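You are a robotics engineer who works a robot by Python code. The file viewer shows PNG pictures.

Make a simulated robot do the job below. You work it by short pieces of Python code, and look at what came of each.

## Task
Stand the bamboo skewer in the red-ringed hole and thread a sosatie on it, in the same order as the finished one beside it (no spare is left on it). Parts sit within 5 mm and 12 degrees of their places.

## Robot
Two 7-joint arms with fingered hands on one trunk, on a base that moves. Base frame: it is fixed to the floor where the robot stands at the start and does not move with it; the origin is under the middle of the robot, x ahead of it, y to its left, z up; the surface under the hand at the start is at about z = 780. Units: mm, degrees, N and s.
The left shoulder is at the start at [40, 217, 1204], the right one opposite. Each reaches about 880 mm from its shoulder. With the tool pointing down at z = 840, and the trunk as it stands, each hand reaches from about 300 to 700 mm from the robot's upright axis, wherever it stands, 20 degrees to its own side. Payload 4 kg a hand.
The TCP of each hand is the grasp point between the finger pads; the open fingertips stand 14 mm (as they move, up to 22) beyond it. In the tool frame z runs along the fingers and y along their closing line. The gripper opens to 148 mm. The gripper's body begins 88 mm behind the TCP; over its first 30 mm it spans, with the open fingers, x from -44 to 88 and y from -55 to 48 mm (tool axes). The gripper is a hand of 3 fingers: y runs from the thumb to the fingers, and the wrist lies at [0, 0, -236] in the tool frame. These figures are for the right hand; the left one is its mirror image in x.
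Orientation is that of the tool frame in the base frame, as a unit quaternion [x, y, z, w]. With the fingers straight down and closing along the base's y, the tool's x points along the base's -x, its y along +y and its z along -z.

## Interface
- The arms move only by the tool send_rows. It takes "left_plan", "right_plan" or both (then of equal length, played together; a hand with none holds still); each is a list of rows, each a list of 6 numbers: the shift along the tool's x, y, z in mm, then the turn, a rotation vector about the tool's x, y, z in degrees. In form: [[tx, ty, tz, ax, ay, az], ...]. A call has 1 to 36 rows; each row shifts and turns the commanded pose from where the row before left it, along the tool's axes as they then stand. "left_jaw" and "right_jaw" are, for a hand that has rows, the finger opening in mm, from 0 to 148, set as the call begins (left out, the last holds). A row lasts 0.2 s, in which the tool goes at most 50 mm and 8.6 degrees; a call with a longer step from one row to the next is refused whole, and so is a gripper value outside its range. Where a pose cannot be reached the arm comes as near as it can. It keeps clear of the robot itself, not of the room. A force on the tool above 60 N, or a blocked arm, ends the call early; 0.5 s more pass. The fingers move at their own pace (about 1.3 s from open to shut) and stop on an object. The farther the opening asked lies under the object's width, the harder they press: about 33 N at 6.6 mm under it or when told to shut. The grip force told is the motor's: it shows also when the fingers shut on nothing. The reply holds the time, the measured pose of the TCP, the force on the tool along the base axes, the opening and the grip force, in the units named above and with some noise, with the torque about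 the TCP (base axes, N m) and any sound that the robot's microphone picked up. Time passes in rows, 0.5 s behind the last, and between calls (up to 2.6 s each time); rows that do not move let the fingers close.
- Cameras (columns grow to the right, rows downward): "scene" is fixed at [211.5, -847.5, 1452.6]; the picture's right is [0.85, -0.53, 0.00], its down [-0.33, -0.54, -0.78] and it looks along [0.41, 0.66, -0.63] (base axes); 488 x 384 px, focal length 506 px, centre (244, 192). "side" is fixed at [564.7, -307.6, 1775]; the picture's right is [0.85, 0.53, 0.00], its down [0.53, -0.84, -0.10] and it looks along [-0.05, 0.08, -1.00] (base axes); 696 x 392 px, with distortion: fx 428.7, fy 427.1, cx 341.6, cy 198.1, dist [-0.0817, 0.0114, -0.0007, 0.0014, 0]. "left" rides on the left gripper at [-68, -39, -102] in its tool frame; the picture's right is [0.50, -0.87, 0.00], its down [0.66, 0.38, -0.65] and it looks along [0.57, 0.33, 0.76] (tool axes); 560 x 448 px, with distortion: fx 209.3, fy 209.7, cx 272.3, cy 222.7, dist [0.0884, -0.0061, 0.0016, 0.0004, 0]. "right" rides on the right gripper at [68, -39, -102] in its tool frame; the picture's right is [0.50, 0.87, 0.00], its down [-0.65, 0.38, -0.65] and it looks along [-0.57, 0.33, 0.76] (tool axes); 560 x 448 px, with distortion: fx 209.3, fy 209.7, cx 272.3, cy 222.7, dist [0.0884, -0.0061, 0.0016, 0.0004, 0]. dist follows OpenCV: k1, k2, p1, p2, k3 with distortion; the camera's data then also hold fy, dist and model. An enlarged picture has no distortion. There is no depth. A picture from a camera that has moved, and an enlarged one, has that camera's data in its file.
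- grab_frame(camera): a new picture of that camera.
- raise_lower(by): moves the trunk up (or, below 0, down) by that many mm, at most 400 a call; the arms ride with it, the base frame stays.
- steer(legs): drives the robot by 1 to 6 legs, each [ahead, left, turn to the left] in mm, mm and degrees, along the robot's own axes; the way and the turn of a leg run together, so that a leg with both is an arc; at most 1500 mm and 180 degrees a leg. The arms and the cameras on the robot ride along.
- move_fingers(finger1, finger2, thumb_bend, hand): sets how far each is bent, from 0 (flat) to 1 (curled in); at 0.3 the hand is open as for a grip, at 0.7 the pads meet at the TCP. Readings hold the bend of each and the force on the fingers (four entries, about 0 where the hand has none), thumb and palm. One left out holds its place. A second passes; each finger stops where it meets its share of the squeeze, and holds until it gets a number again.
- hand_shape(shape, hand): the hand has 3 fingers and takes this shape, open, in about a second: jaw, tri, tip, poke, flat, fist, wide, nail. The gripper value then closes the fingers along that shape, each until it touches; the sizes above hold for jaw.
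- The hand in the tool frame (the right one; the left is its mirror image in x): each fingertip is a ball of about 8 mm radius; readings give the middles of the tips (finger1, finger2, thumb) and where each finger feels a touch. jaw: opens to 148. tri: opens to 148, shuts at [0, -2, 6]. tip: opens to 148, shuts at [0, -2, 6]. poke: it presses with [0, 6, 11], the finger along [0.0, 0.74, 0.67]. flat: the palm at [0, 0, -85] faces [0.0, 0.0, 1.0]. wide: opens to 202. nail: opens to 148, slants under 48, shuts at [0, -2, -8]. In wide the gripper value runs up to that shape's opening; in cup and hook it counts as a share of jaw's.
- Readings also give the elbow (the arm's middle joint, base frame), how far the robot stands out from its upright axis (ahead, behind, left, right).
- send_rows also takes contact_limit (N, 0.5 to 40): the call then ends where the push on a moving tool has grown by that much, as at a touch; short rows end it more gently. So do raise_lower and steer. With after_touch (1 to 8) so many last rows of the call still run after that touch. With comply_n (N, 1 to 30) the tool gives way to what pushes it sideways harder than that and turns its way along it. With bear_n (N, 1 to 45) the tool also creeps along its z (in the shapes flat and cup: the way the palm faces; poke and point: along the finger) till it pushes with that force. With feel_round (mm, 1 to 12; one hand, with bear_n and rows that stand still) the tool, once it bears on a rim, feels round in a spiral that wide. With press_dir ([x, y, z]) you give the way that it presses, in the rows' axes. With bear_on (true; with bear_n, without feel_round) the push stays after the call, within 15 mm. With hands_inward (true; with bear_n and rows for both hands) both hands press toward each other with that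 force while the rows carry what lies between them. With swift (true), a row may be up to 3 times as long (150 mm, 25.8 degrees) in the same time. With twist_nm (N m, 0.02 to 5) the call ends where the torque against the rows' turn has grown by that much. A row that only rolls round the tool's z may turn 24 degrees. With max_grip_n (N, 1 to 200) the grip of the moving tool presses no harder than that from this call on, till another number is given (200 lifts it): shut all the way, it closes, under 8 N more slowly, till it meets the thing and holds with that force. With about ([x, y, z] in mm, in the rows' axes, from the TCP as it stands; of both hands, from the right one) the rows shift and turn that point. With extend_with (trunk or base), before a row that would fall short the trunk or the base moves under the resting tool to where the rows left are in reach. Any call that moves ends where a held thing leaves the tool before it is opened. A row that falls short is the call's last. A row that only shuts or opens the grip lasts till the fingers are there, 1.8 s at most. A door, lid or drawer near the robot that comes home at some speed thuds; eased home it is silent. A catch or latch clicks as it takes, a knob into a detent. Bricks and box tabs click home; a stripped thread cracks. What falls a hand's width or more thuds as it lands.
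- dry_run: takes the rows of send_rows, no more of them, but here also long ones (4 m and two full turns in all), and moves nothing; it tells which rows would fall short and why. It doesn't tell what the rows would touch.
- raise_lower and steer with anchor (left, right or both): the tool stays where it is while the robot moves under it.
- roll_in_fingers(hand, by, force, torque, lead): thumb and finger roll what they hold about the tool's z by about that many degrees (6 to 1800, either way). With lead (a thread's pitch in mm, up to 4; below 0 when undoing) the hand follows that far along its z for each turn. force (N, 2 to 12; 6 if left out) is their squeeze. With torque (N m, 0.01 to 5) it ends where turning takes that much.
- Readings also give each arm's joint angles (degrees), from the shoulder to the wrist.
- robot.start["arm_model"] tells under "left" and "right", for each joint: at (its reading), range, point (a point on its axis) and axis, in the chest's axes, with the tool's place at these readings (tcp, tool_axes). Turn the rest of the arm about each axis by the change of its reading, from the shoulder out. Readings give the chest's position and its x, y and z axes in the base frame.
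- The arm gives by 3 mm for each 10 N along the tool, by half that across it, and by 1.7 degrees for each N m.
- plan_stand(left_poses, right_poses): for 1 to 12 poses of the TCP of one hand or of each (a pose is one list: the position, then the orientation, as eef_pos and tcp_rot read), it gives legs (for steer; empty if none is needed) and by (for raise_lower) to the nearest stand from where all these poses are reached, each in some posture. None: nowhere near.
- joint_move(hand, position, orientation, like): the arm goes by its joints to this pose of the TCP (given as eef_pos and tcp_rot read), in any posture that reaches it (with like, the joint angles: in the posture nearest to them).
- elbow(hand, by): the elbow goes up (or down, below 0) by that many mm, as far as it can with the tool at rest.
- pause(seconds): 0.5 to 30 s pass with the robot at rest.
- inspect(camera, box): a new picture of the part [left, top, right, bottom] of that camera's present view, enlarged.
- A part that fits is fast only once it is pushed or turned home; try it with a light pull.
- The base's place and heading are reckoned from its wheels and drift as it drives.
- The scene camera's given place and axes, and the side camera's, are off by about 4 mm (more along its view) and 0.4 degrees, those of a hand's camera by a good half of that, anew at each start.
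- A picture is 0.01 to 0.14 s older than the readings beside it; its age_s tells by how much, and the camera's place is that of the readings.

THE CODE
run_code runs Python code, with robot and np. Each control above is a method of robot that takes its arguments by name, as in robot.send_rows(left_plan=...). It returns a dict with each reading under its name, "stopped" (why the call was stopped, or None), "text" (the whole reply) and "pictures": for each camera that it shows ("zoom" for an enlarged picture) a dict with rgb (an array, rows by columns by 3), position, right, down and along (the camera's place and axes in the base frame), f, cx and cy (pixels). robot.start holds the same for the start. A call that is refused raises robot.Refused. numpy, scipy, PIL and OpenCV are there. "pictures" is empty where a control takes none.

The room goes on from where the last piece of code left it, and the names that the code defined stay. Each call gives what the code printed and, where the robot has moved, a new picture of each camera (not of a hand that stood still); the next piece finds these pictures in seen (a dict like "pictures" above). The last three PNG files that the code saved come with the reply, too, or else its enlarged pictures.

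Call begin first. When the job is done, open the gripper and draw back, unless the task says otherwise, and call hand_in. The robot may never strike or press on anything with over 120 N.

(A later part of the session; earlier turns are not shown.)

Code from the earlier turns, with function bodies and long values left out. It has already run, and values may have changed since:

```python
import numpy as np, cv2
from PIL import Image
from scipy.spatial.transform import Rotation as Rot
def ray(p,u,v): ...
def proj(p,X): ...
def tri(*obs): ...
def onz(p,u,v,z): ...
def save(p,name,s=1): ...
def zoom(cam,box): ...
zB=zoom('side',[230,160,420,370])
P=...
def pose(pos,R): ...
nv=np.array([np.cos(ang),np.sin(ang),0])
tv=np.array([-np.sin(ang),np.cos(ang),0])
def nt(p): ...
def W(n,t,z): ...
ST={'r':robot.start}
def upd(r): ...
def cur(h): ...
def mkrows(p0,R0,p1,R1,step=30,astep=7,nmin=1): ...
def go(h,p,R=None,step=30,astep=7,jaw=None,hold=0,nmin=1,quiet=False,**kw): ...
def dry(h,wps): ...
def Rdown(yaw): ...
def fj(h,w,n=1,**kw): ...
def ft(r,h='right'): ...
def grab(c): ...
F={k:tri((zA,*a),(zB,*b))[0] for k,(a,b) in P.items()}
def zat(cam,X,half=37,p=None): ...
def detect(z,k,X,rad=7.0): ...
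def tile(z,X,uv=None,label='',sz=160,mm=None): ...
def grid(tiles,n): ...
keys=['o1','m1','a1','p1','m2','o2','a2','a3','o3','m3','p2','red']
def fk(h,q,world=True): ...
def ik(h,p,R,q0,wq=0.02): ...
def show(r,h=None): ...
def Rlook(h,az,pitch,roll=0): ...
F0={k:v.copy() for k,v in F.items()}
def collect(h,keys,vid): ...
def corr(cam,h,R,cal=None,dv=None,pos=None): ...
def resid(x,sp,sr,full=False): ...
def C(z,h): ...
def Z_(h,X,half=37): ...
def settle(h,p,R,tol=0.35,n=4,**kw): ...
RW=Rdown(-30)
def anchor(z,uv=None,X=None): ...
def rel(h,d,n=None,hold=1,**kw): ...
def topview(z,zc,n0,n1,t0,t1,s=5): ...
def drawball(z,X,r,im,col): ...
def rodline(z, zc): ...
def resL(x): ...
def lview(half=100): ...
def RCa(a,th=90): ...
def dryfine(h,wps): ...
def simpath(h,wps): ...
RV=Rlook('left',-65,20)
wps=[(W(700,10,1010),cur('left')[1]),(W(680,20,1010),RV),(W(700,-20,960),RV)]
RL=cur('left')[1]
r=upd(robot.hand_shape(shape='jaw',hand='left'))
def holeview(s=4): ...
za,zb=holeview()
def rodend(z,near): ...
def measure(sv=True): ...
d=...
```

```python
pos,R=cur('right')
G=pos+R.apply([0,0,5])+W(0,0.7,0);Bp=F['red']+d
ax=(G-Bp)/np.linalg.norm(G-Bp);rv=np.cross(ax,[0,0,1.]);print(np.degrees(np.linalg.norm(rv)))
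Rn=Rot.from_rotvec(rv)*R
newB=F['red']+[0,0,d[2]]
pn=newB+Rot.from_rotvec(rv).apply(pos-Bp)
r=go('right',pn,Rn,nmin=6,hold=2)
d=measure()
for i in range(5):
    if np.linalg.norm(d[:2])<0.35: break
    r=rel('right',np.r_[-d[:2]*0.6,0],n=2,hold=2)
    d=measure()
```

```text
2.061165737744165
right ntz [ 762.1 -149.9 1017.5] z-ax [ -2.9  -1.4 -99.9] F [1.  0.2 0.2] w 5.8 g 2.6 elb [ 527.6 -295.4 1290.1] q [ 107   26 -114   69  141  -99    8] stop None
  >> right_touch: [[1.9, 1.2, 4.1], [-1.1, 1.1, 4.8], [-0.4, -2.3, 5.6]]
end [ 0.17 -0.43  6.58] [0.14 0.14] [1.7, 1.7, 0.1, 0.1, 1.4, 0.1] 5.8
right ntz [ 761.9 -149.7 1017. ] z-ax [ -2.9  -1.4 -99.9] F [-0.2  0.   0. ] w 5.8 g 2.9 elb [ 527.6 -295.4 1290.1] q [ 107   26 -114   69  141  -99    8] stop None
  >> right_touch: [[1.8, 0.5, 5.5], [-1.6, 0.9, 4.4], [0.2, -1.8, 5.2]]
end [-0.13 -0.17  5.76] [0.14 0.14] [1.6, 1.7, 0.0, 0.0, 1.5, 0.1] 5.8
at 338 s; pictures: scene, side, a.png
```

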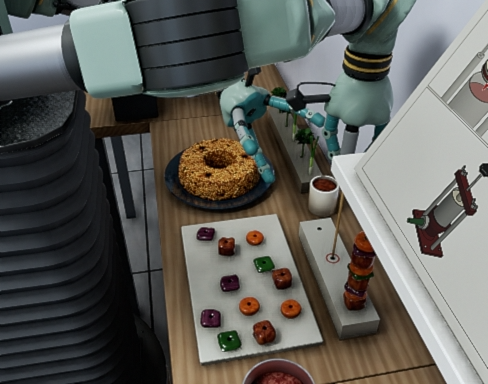

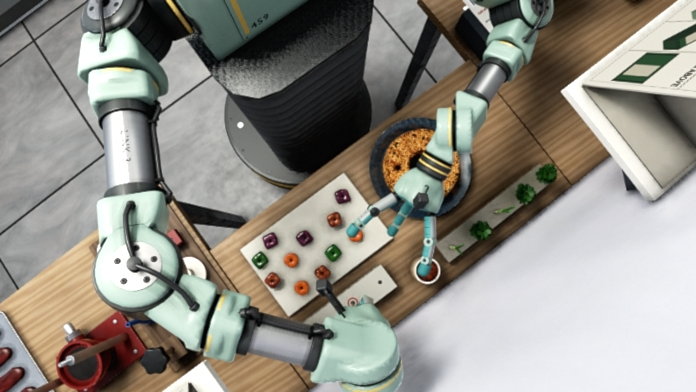

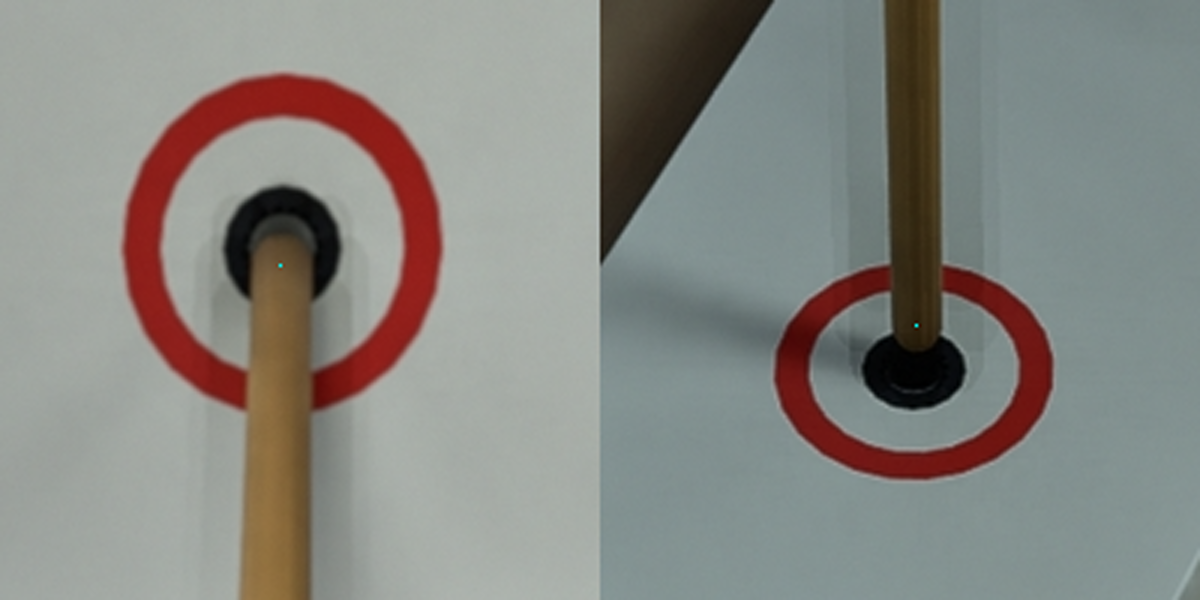

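```python
def trunk(by,**kw):
    r=upd(robot.raise_lower(by=by,**kw));show(r,'right');return r
ims=[]
for i in range(3):
    r=trunk(-2)
    d=measure();ims.append(np.array(Image.open('a.png').resize((800,400))))
    if np.linalg.norm(d[:2])>0.6 or r['stopped']: break
save(np.vstack(ims),'a.png')
```

```text
right ntz [ 762.4 -150.  1015.7] z-ax [ -2.9  -1.4 -99.9] F [ 0.2  0.1 -0.3] w 5.8 g 2.5 elb [ 526.8 -294.4 1288.8] q [ 107   26 -114   69  141  -99    8] stop None
  >> right_touch: [[2.7, 1.0, 4.6], [-1.0, 1.2, 5.3], [0.2, -1.6, 4.8]]
end [-0.02 -0.29  4.45] [0.09 0.09] [1.6, 1.7, 0.1, 0.0, 1.5, 0.0] 5.8
right ntz [ 762.4 -150.  1014.8] z-ax [ -2.9  -1.4 -99.9] F [-0.2 -1.2  0.4] w 5.8 g 3.2 elb [ 525.  -292.4 1288.9] q [ 108   26 -115   69  142  -99    8] stop None
  >> right_touch: [[1.7, 1.7, 5.2], [-1.2, 0.9, 5.0], [-0.2, -1.5, 5.1]]
end [-0.22  0.25  3.58] [0.11 0.11] [1.6, 1.8, 0.0, 0.1, 1.6, 0.0] 5.8
right ntz [ 762.5 -148.8 1011.5] z-ax [ -2.9  -1.4 -99.9] F [-0.  -0.8 -0.6] w 5.8 g 2.7 elb [ 526.  -289.2 1284.4] q [ 108   26 -115   69  141  -98    8] stop None
  >> right_touch: [[1.7, 0.6, 5.2], [-1.0, -0.1, 6.0], [-0.2, -2.3, 5.4]]
end [0.06 0.21 2.06] [0.02 0.02] [1.6, 1.7, 0.1, 0.0, 1.6, 0.0] 5.8
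at 340 s; pictures: scene, right, left, side, a.png
```

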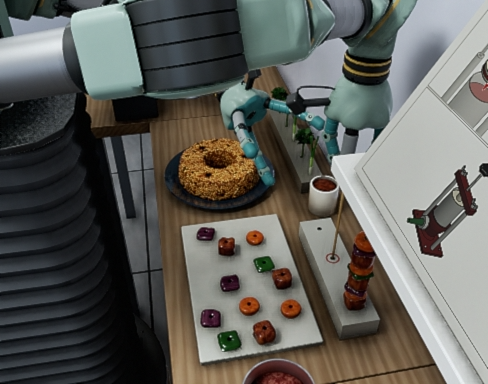

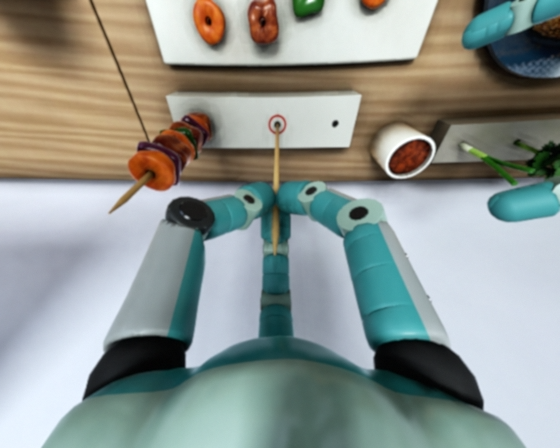

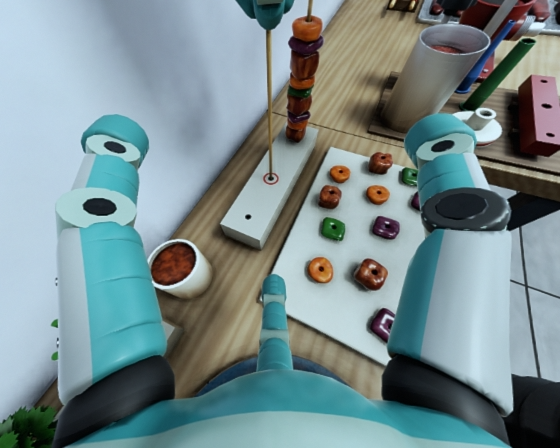

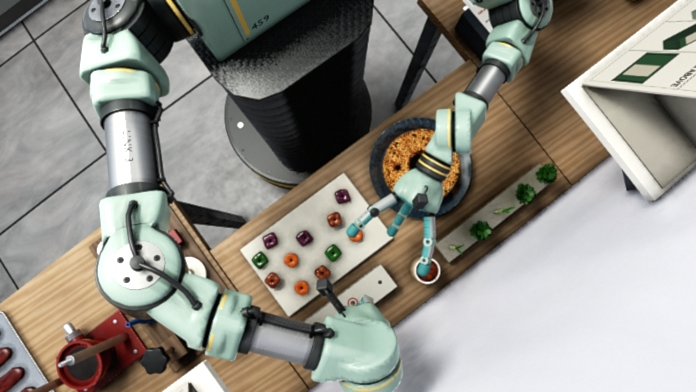

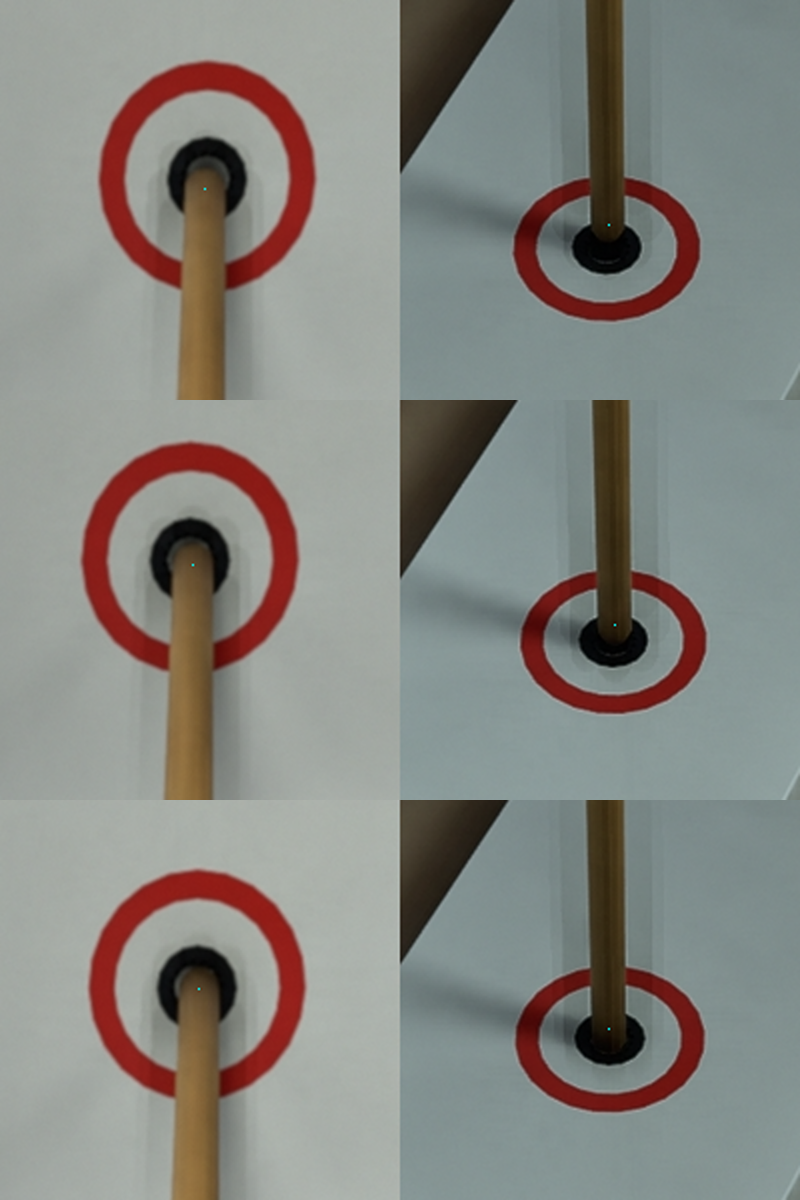

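```python
def handview():
    pos,R=cur('right')
    a=zoom('right',[230,170,324,270])['rgb'][:440,80:480];b=Z_('left',F['red']+[0,0,8],37)['rgb'][:440,80:480]
    return np.hstack([a,b])
ims=[handview()]
for i in range(2):
    r=trunk(-2);ft(r);ims.append(handview())
    if r['stopped']: break
save(grid(ims,2),'a.png')
```

```text
right ntz [ 761.9 -149.8 1009.3] z-ax [  -2.7   -1.4 -100. ] F [ 0.5  0.9 -0.3] w 5.8 g 3.0 elb [ 526.  -289.  1281.9] q [ 108   26 -115   69  141  -99    8] stop None
  >> right_touch: [[2.5, 0.9, 5.0], [-0.4, 0.2, 5.4], [-0.3, -2.0, 5.3]]
jaw 5.8 3.0 [0.7, 0.7, 0.68] [[8.5, 3.7, 4.5], [-7.5, 3.7, 5.0], [-1.0, -8.8, 4.7]] [1.6, 1.7, 0.0, 0.0, 1.5, 0.0]
right ntz [ 762.3 -149.5 1006.7] z-ax [  -2.7   -1.4 -100. ] F [-0.1  0.3  0.7] w 5.8 g 3.0 elb [ 526.8 -292.3 1282.4] q [ 107   26 -115   69  141  -98    8] stop None
  >> right_touch: [[1.3, 1.2, 5.2], [-1.6, 1.1, 4.9], [-0.4, -2.3, 5.1]]
jaw 5.8 3.0 [0.7, 0.7, 0.68] [[8.5, 3.7, 4.5], [-7.5, 3.7, 5.0], [-1.0, -8.8, 4.7]] [1.6, 1.7, 0.0, 0.0, 1.6, 0.0]
at 342 s; pictures: scene, right, left, side, a.png
```

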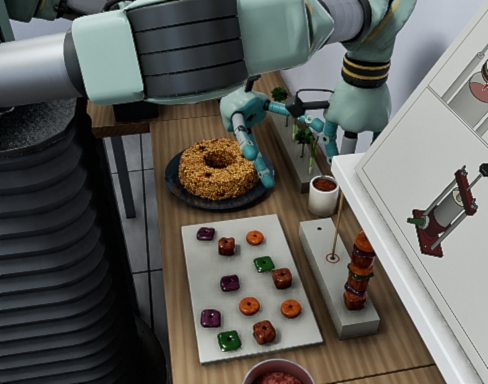

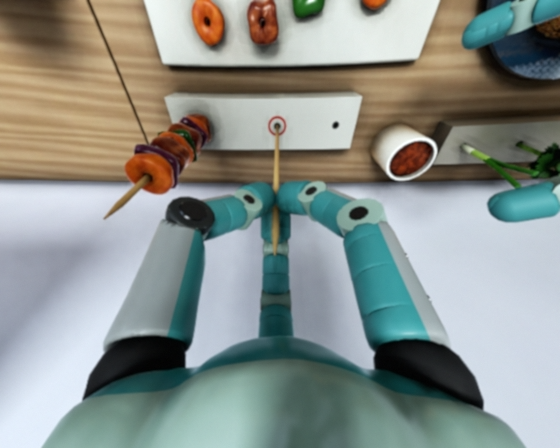

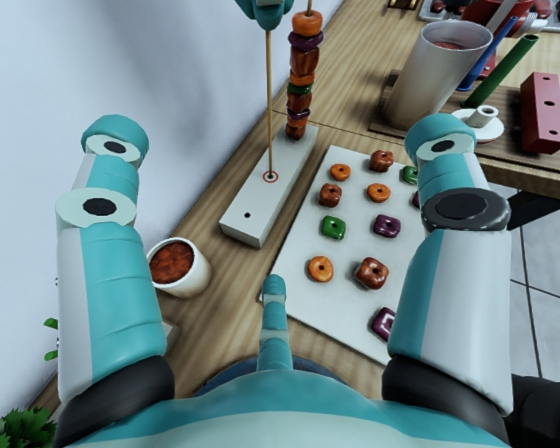

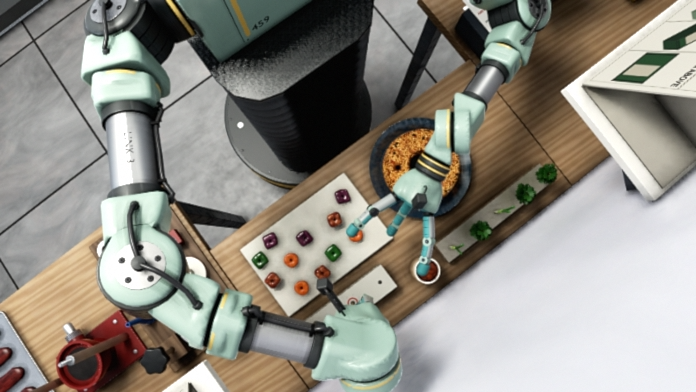

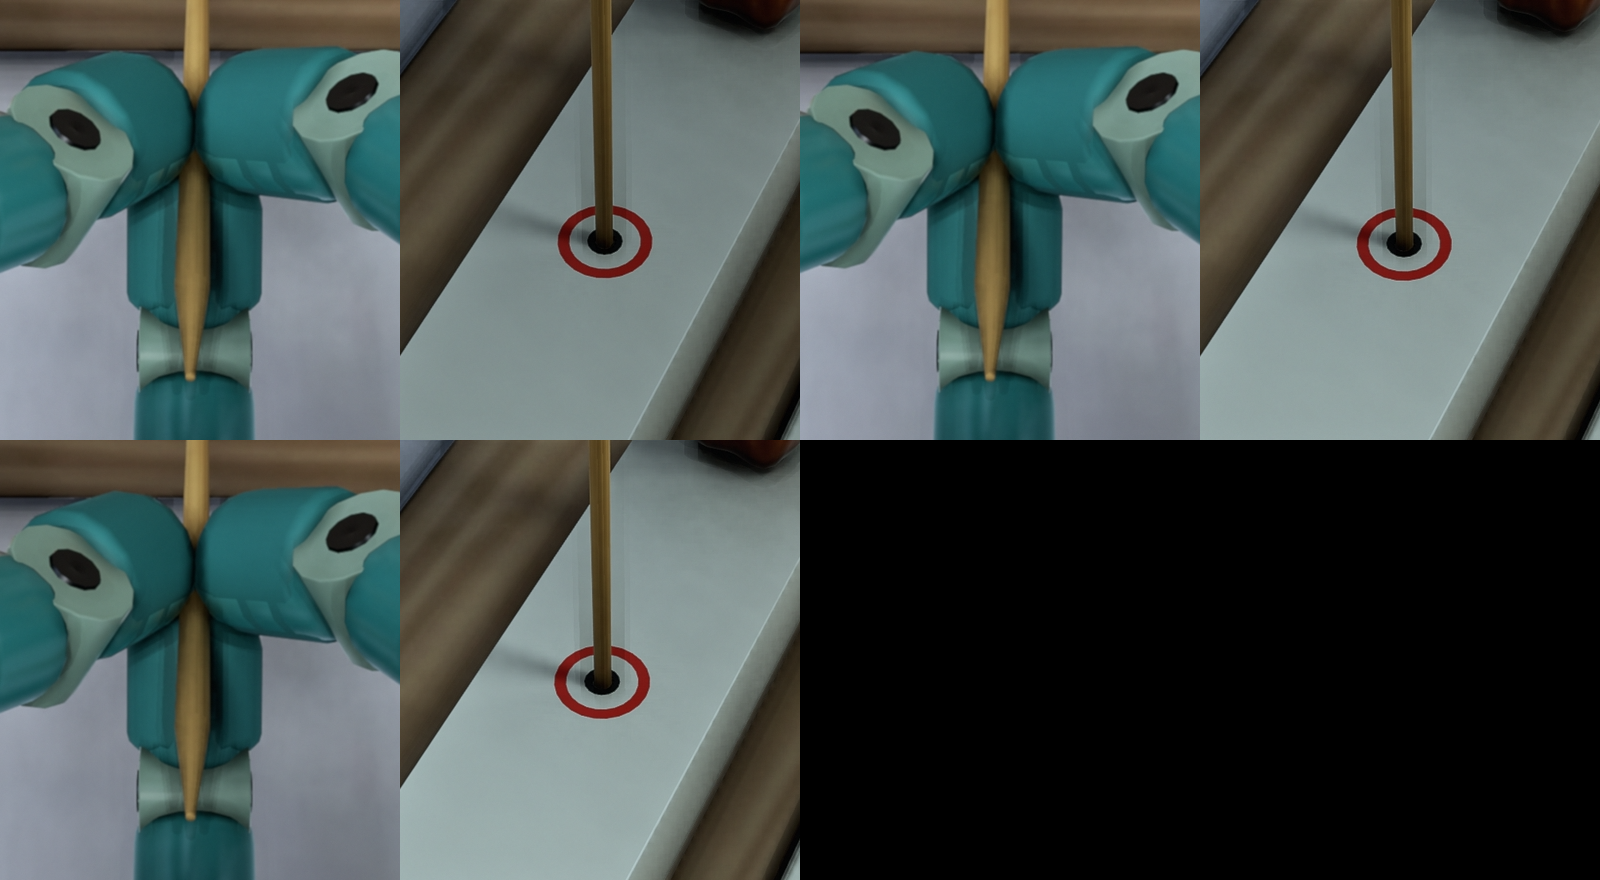

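```python
def tipcrop(): return zoom('right',[230,170,324,270])['rgb'][330:410,240:300].astype(np.float32)
def tipv(im):
    m=((im[...,0]-im[...,2])>40)&(im[...,0]>im[...,1]);ys,xs=np.nonzero(m);return (ys.max(),xs[ys>ys.max()-6].mean()) if len(ys) else (None,None)
v0=tipv(tipcrop());print(v0)
for i in range(8):
    r=upd(robot.raise_lower(by=-3));v=tipv(tipcrop())
    print(nt(r['right_eef_pos']),v,r['right_finger forces'],r['right_force'],r['stopped'])
    if r['stopped'] or v[0] is None or abs(v[0]-v0[0])>5 or abs(v[1]-v0[1])>8 or max(r['right_finger forces'])>2.6: break
save(handview(),'a.png')
```

```text
(np.int64(49), np.float64(30.08888888888889))
[ 762.  -149.  1004.5] (np.int64(49), np.float64(30.0)) [1.6, 1.8, 0.1, 0.1, 1.5, 0.0] [-0.5, 0.9, 0.1] None
[ 762.1 -149.2 1000.4] (np.int64(49), np.float64(30.0)) [1.5, 1.8, 0.1, 0.1, 1.5, 0.0] [0.7, -1.0, -0.6] None
[ 763.5 -150.5  997.9] (np.int64(49), np.float64(29.0)) [1.6, 1.8, 0.1, 0.0, 1.5, 0.1] [1.0, -0.2, 0.1] None
[ 761.8 -150.4  994.8] (np.int64(49), np.float64(28.775510204081634)) [1.6, 1.7, 0.0, 0.0, 1.4, 0.0] [0.2, -0.2, 0.2] None
[ 762.1 -150.7  991.8] (np.int64(49), np.float64(29.23404255319149)) [1.6, 1.8, 0.0, 0.0, 1.7, 0.0] [0.3, -1.4, -0.1] None
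[ 761.9 -150.2  990.1] (np.int64(49), np.float64(29.463414634146343)) [1.5, 1.7, 0.0, 0.1, 1.5, 0.0] [0.0, -0.6, 0.2] None
[ 762.2 -150.3  986.2] (np.int64(49), np.float64(29.645833333333332)) [1.6, 1.7, 0.0, 0.0, 1.6, 0.0] [-0.2, -0.4, 0.6] None
[ 762.4 -149.6  983.4] (np.int64(49), np.float64(31.130434782608695)) [1.5, 1.3, 0.1, 0.1, 1.1, 0.0] [0.7, 0.2, 0.4] None
at 348 s; pictures: scene, right, left, side, a.png
```

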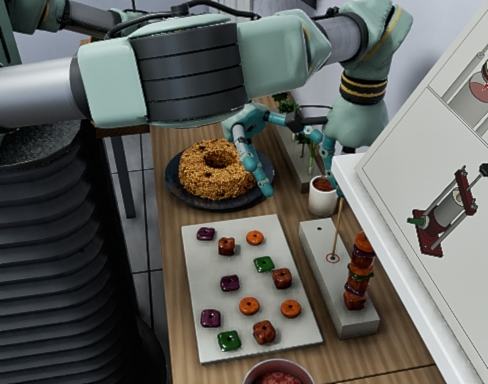

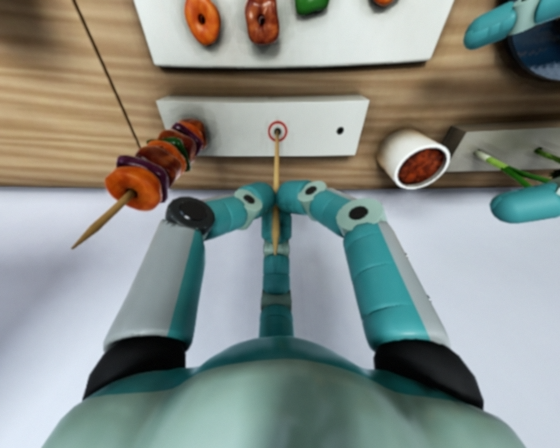

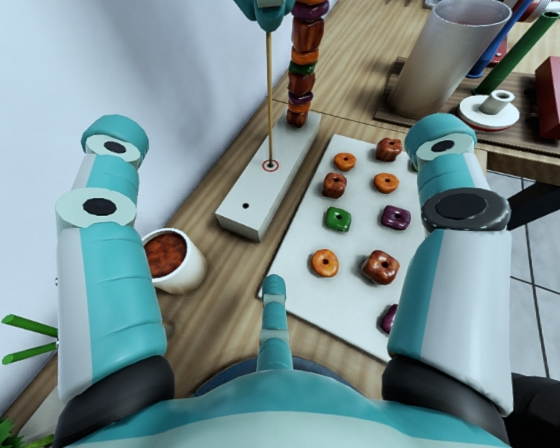

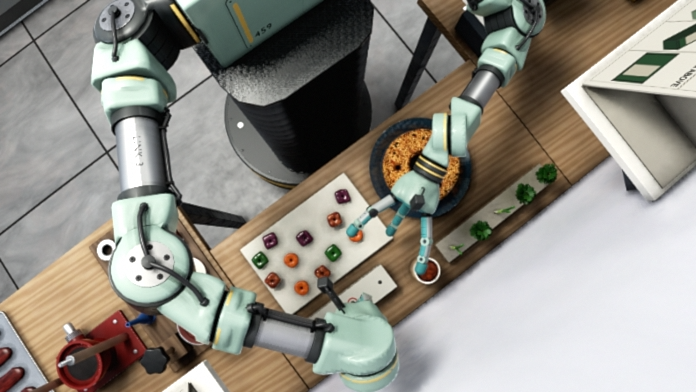

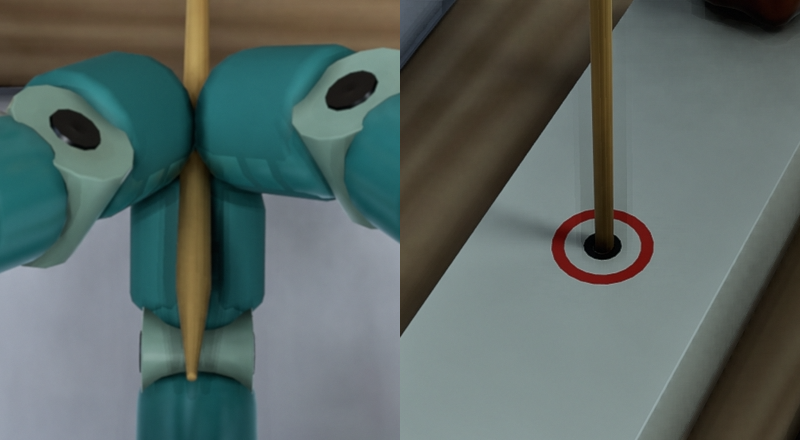

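```python
for i in range(5):
    r=upd(robot.raise_lower(by=-2));r=upd(robot.pause(seconds=0.6));v=tipv(tipcrop())
    print(nt(r['right_eef_pos']),v,r['right_finger forces'],r['right_mean force'],r['right_fingertips'],r['stopped'],[l for l in r['text'].split('\n') if 'sound' in l or 'click' in l])
    if r['stopped'] or v[0] is None or abs(v[0]-v0[0])>8 or r['right_mean force'][2]>1.8: break
save(handview(),'a.png')
```

```text
[ 762.1 -149.7  980.8] (np.int64(48), np.float64(31.0)) [1.5, 1.4, 0.0, 0.0, 1.4, 0.0] [0.12, 0.09, -0.38] [[8.5, 3.7, 4.5], [-7.2, 4.6, 4.4], [-1.0, -8.8, 4.7]] None []
[ 763.1 -150.1  979.2] (np.int64(48), np.float64(28.93877551020408)) [1.6, 1.4, 0.1, 0.1, 1.5, 0.0] [0.47, -0.01, -0.15] [[8.5, 3.7, 4.5], [-6.8, 3.7, 5.2], [-1.0, -8.8, 4.7]] None []
[ 763.1 -149.2  977.3] (np.int64(54), np.float64(28.906976744186046)) [1.7, 1.7, 0.1, 0.0, 1.8, 0.0] [0.03, 0.06, 1.78] [[8.5, 3.7, 4.5], [-6.8, 3.7, 5.2], [-1.0, -8.8, 4.7]] None []
[ 762.9 -149.8  975.4] (np.int64(65), np.float64(28.5)) [1.8, 2.1, 0.0, 0.1, 1.9, 0.1] [0.31, -0.25, 2.17] [[8.5, 3.7, 4.5], [-6.4, 3.5, 4.2], [-1.0, -8.8, 4.7]] None []
at 354 s; pictures: scene, right, left, side, a.png
```

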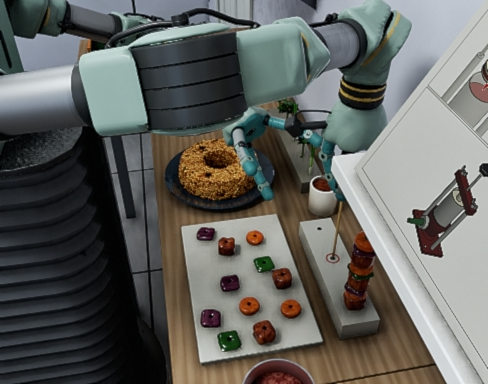

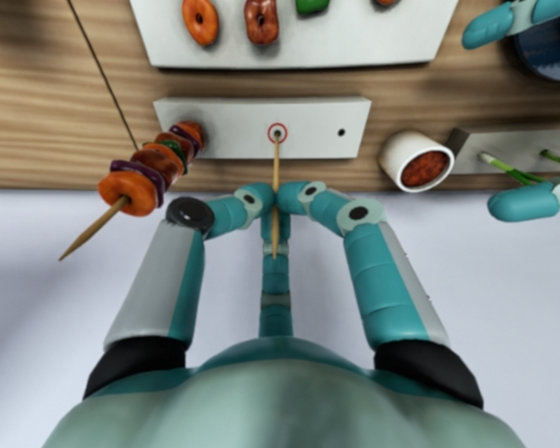

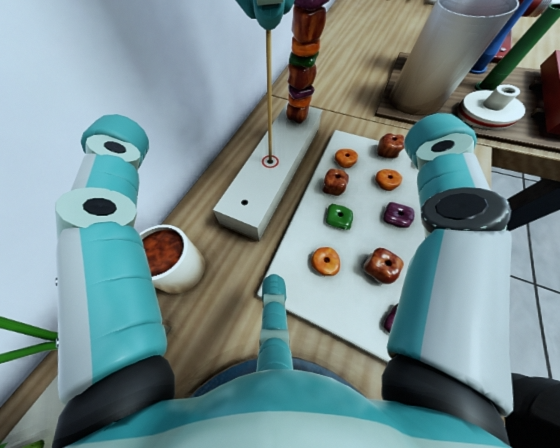

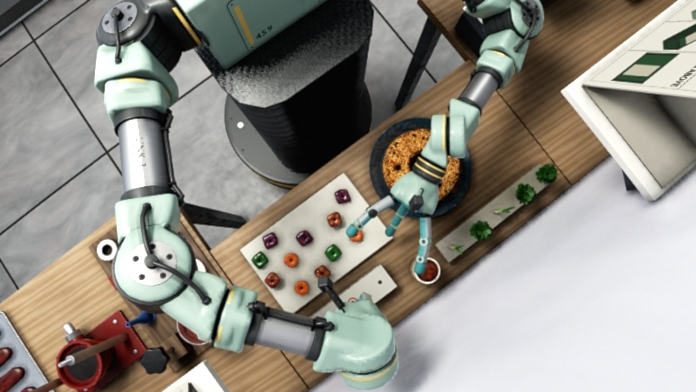

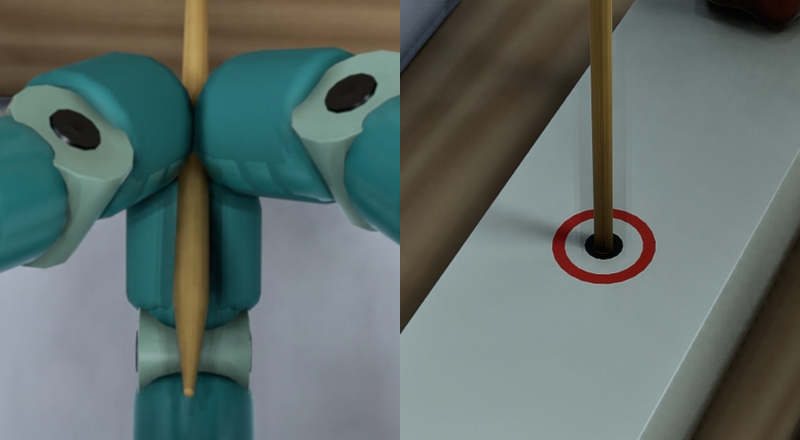

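```python
r=fj('right',12,3);r=fj('right',36,3);ft(r)
r=trunk(42)
r=go('right',W(762,-149,1060),RW,step=8)
r=go('right',W(700,-190,1060),RW,step=15)
r=go('left',W(680,0,990),Rlook('left',-62,8),step=15)
upd(robot.pause(seconds=0.6))
TIP=W(762.6,-148.3,1017.5);TF=W(762,-250,1017.5)
zs_=[Z_('right',TIP,37),Z_('left',TIP,37),Z_('right',TF,37),Z_('left',TF,37)]
for z,X in zip(zs_,[TIP,TIP,TF,TF]): print(proj(z,X),z['rgb'].shape)
save(grid([z['rgb'][:440,:560] for z in zs_],2),'a.png')
```

```text
jaw 34.9 0.0 [0.6, 0.61, 0.61] [[22.1, 12.7, 5.9], [-22.6, 12.5, 5.1], [0.0, -26.5, 6.0]] [0.1, 0.1, 0.1, 0.1, 0.0, 0.0]
right ntz [ 763.  -149.1 1016.9] z-ax [ -3.3  -1.3 -99.9] F [ 0.4  0.3 -0.2] w 34.9 g 0.2 elb [ 528.1 -290.6 1288.7] q [ 108   26 -115   69  142  -99    8] stop None
right ntz [ 761.1 -148.4 1061.2] z-ax [   0.2    0.2 -100. ] F [-0.4 -0.1 -0.4] w 34.9 g 0.1 elb [ 520.9 -296.7 1312.2] q [ 112   27 -114   70  144 -102    9] stop None
right ntz [ 700.  -191.9 1058.9] z-ax [   0.2    0.2 -100. ] F [-0.4 -0.3 -0.2] w 34.9 g 0.1 elb [ 474.8 -361.3 1324.6] q [ 117   39 -116   89  141  -98   14] stop None
left ntz [680.4  -1.1 989.9] z-ax [ 46.1 -87.5 -14.4] F [-0.2 -1.5  0.1] w 147.3 g 0.0 elb [443.6 450.9 981.5] q [  46   33  -64  113 -148   25  -49] stop None
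[[283.2 226.1]] (445, 560, 3)
[[279.7 216.1]] (445, 560, 3)
[[275.8 220.3]] (445, 560, 3)
[[279.4 215.3]] (445, 560, 3)
at 362 s; pictures: scene, right, left, side, a.png
```

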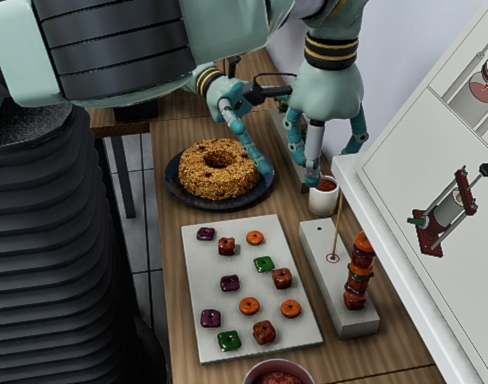

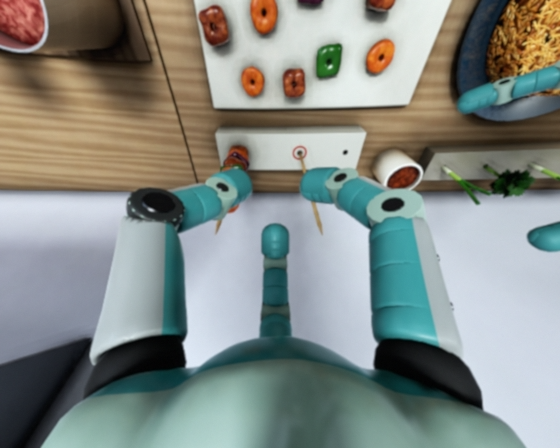

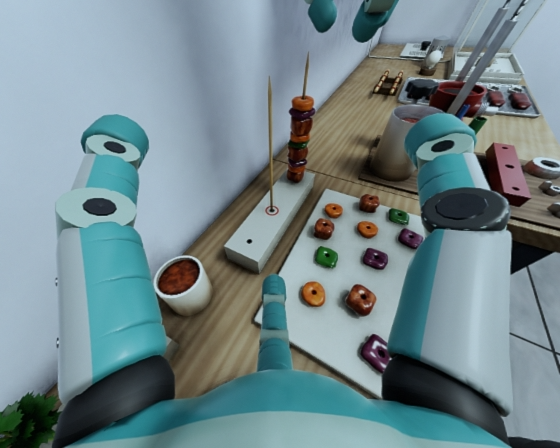

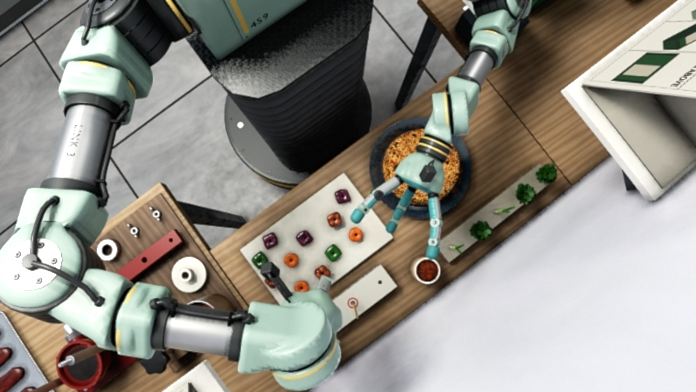

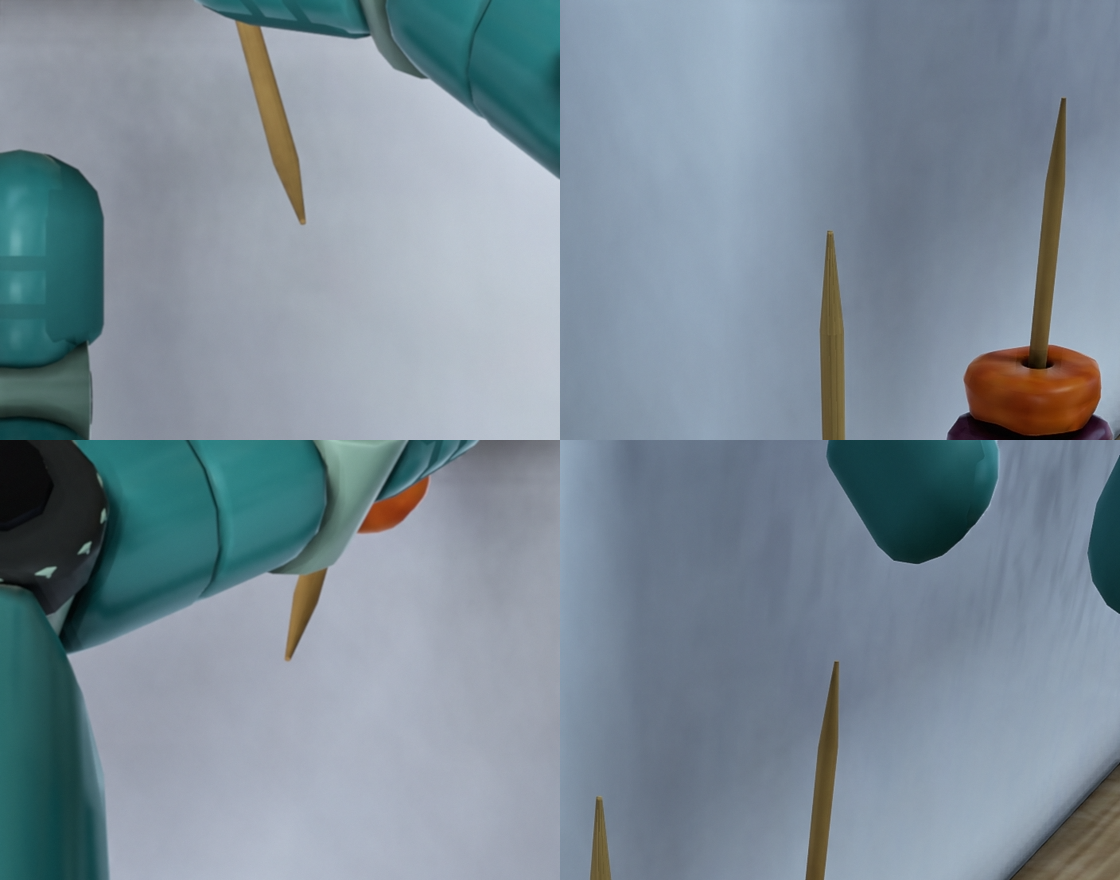

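```python
X,e=tri((zs_[0],302.5,223),(zs_[1],269.5,231.5));print('ours',nt(X),e);TIP=X
X,e=tri((zs_[2],288,219.5),(zs_[3],276.5,222));print('finished',nt(X),e);TF=X
r=go('right',W(640,-170,1040),RW,step=20,quiet=True)
r=go('right',W(600,-150,1000),RW,jaw=100)
upd(robot.pause(seconds=0.6))
zt=zoom('side',[240,170,400,320])
zr=Z_('right',W(610,-140,803),110)
TV=topview(zr,801,510,710,-300,0,4)
save(TV,'a.png')
```

```text
ours [ 762.9 -145.  1016.2] [0.2 0.2]
finished [ 762.  -248.2 1016.9] [0.3 0.3]
right ntz [ 599.8 -149.8  998.9] z-ax [  -0.8   -0.1 -100. ] F [-0.6 -0.6  0.3] w 98.8 g 0.1 elb [ 463.5 -382.9 1311.5] q [ 116   43 -118  116  128  -87   32] stop None
at 365 s; pictures: scene, right, side, a.png
```

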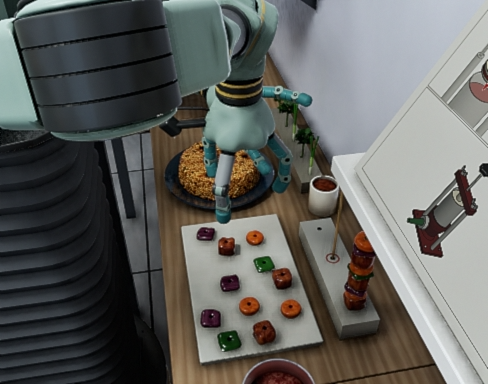

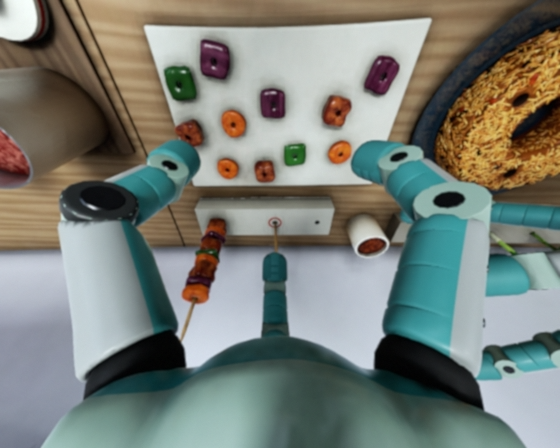

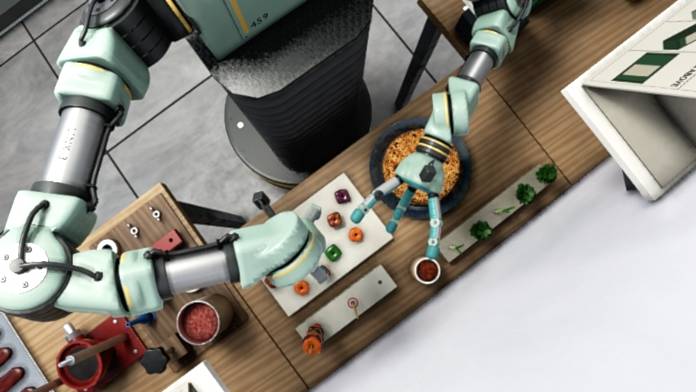

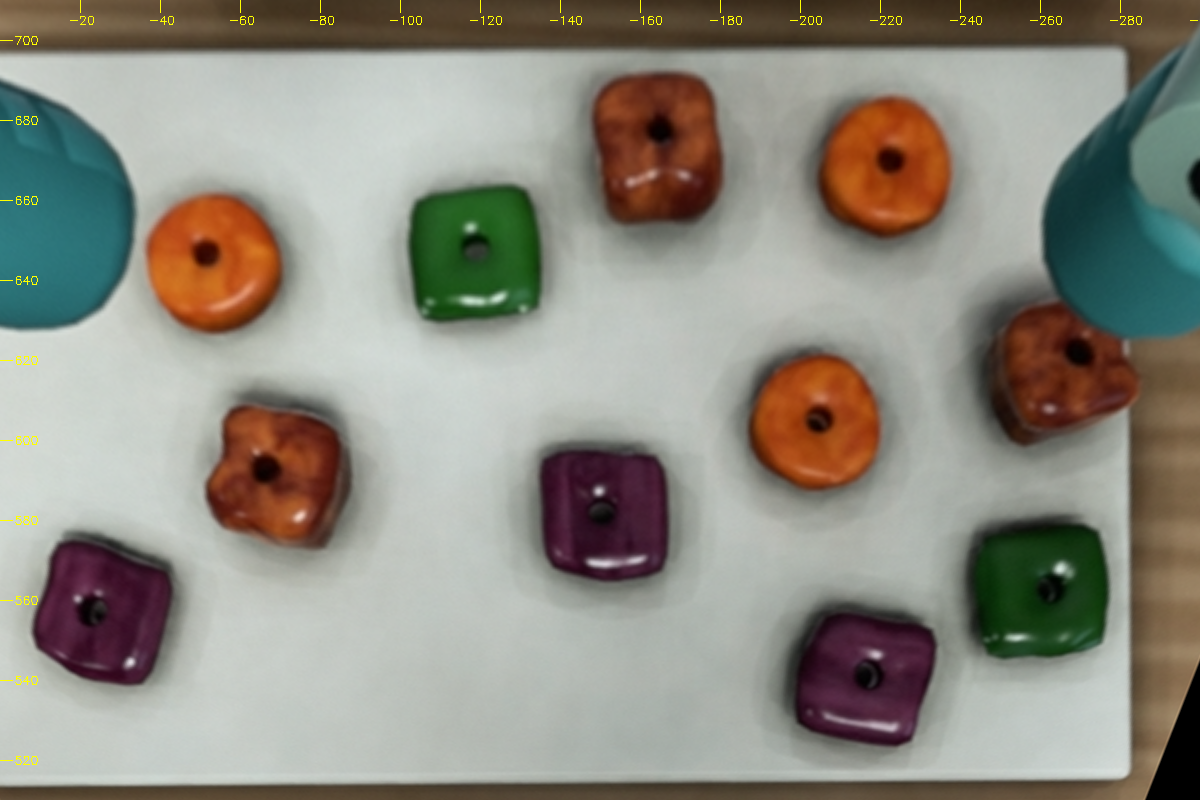

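```python
PHI={};tl=[]
for k in keys[:-1]:
    c=nt(F0[k]);zc=c[2]-4
    im=None
    nn,tt=np.meshgrid(np.arange(25,-25,-0.2),np.arange(25,-25,-0.2),indexing='ij')
    X0=onz(zB,*P[k][1],c[2])
    Xg=X0+nn[...,None]*nv+tt[...,None]*tv;Y=Xg-zB['position'];dd=Y@zB['along']
    im=cv2.remap(zB['rgb'],((Y@zB['right'])/dd*zB['f']+zB['cx']-.5).astype(np.float32),((Y@zB['down'])/dd*zB['f']+zB['cy']-.5).astype(np.float32),cv2.INTER_CUBIC)
    hsv=cv2.cvtColor(im,cv2.COLOR_RGB2HSV);m=(hsv[...,1]>90).astype(np.uint8)
    cs_=max(cv2.findContours(m,cv2.RETR_EXTERNAL,cv2.CHAIN_APPROX_NONE)[0],key=cv2.contourArea)
    mm=np.zeros_like(m);cv2.fillPoly(mm,[cs_],1);mm=mm>0
    zc_=(nn[mm]-nn[mm].mean())+1j*(tt[mm]-tt[mm].mean());m4=(zc_**4).sum()
    PHI[k]=np.degrees(np.angle(-m4))/4
    print(k,round(PHI[k],1),'size',round(np.sqrt(mm.sum())*0.2,1),'cen',round(nn[mm].mean(),1),round(tt[mm].mean(),1))
left_on=set(keys[:-1])
def clear(k,yaw,w):
    c=nt(F[k])[:2];best=99;r0=w/2+8
    for az in(yaw-90,yaw+30,yaw+150):
        dvec=np.array([np.cos(np.radians(az)),np.sin(np.radians(az))])
        for j in left_on-{k}:
            ext=16 if j[0]=='m' else 6
            for rr in np.linspace(r0,r0+ext,5):
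                q=c+dvec*rr-nt(F[j])[:2]
                if j[0]=='a': dist=np.linalg.norm(q)-16.5
                else:
                    f=np.radians(PHI[j]);ql=np.abs([q[0]*np.cos(f)+q[1]*np.sin(f),-q[0]*np.sin(f)+q[1]*np.cos(f)])
                    dist=np.linalg.norm(np.maximum(ql-13,0))-3.5
                best=min(best,dist-10)
    return best
plan=['m1','a1','o1','m2','p1','a3','m3','o2','a2']
for k in plan:
    cands=[PHI[k]+30*i for i in range(-2,3)] if k[0]!='a' else list(range(-60,61,15))
    print(k,[(round(y),round(clear(k,y,46 if k[0]=='a' else 54),1)) for y in cands]);left_on.discard(k)
left_on=set(keys[:-1])
```

```text
o1 -19.0 size 29.5 cen 1.1 -0.9
m1 -14.0 size 29.0 cen 1.6 -0.8
a1 29.4 size 30.3 cen 1.0 -0.6
p1 7.0 size 31.0 cen 1.3 -1.0
m2 6.1 size 29.5 cen 1.3 -0.4
o2 1.8 size 28.4 cen 1.8 0.7
a2 -4.3 size 30.4 cen 1.4 0.0
a3 -25.0 size 30.8 cen 0.4 0.9
o3 -12.4 size 29.9 cen 2.1 0.8
m3 13.8 size 29.0 cen 0.6 1.3
p2 5.3 size 30.8 cen 1.5 -0.1
m1 [(-74, np.float64(5.1)), (-44, np.float64(-6.0)), (-14, np.float64(-8.8)), (16, np.float64(5.2)), (46, np.float64(5.1))]
a1 [(-60, np.float64(24.4)), (-45, np.float64(18.6)), (-30, np.float64(10.3)), (-15, np.float64(5.2)), (0, np.float64(2.8)), (15, np.float64(2.9)), (30, np.float64(6.7)), (45, np.float64(14.9)), (60, np.float64(24.4))]
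o1 [(-79, np.float64(58.7)), (-49, np.float64(66.1)), (-19, np.float64(65.4)), (11, np.float64(60.1)), (41, np.float64(58.7))]
m2 [(-54, np.float64(-10.3)), (-24, np.float64(-13.5)), (6, np.float64(-8.9)), (36, np.float64(7.6)), (66, np.float64(-10.3))]
p1 [(-53, np.float64(7.4)), (-23, np.float64(23.7)), (7, np.float64(24.5)), (37, np.float64(5.2)), (67, np.float64(7.4))]
a3 [(-60, np.float64(-10.2)), (-45, np.float64(-5.6)), (-30, np.float64(2.0)), (-15, np.float64(11.9)), (0, np.float64(6.2)), (15, np.float64(3.7)), (30, np.float64(6.5)), (45, np.float64(0.3)), (60, np.float64(-10.2))]
m3 [(-46, np.float64(-6.9)), (-16, np.float64(6.2)), (14, np.float64(-11.2)), (44, np.float64(-13.5)), (74, np.float64(-6.9))]
o2 [(-58, np.float64(10.3)), (-28, np.float64(7.6)), (2, np.float64(-1.5)), (32, np.float64(-7.6)), (62, np.float64(10.3))]
a2 [(-60, np.float64(5.5)), (-45, np.float64(4.6)), (-30, np.float64(2.9)), (-15, np.float64(8.4)), (0, np.float64(13.0)), (15, np.float64(3.9)), (30, np.float64(-2.2)), (45, np.float64(-0.0)), (60, np.float64(5.5))]
at 365 s; pictures: none, as the robot has not moved
```

```python
r=go('left',W(660,140,1035),Rlook('left',-68,8),step=20)
BOARD=792.7
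def hover(k,yaw,w):
    R=Rdown(yaw);pos,_=cur('right')
    tg=np.r_[F[k][:2],900]
    if pos[2]>950: go('right',np.r_[F[k][:2],max(pos[2]-80,950)],R,jaw=w,step=25,quiet=True)
    go('right',tg,R,jaw=w,step=20,quiet=True)
    go('right',np.r_[F[k][:2],F[k][2]+32],R,step=10,hold=2)
    z=Z_('right',F[k],40);uv=detect(z,k,F[k])
    X=onz(z,*uv,F[k][2]);print(k,'hole',nt(X),'shift',nt(X-F[k]))
    im=z['rgb'].copy();cv2.drawMarker(im,(int(uv[0]),int(uv[1])),(0,255,255),cv2.MARKER_CROSS,10,1);save(im,'a.png')
    return X
Xk=hover('m1',16,52)
```

```text
left ntz [ 657.9  141.9 1034.2] z-ax [ 37.1 -91.8 -13.7] F [ 0.7  0.2 -0.6] w 147.3 g 0.1 elb [ 422.2  569.9 1175.7] q [  86   57 -112  117 -121  -16  -36] stop None
right ntz [589.1 -71.5 847.3] z-ax [   0.    0. -100.] F [-0.1  0.7  0.5] w 51.9 g 0.1 elb [ 523.6 -324.4 1184.8] q [  90   32 -112  114  104  -82    0] stop None
m1 hole [590.  -70.9 816.2] shift [2.  0.7 0. ]
at 373 s; pictures: scene, right, left, side, a.png
```

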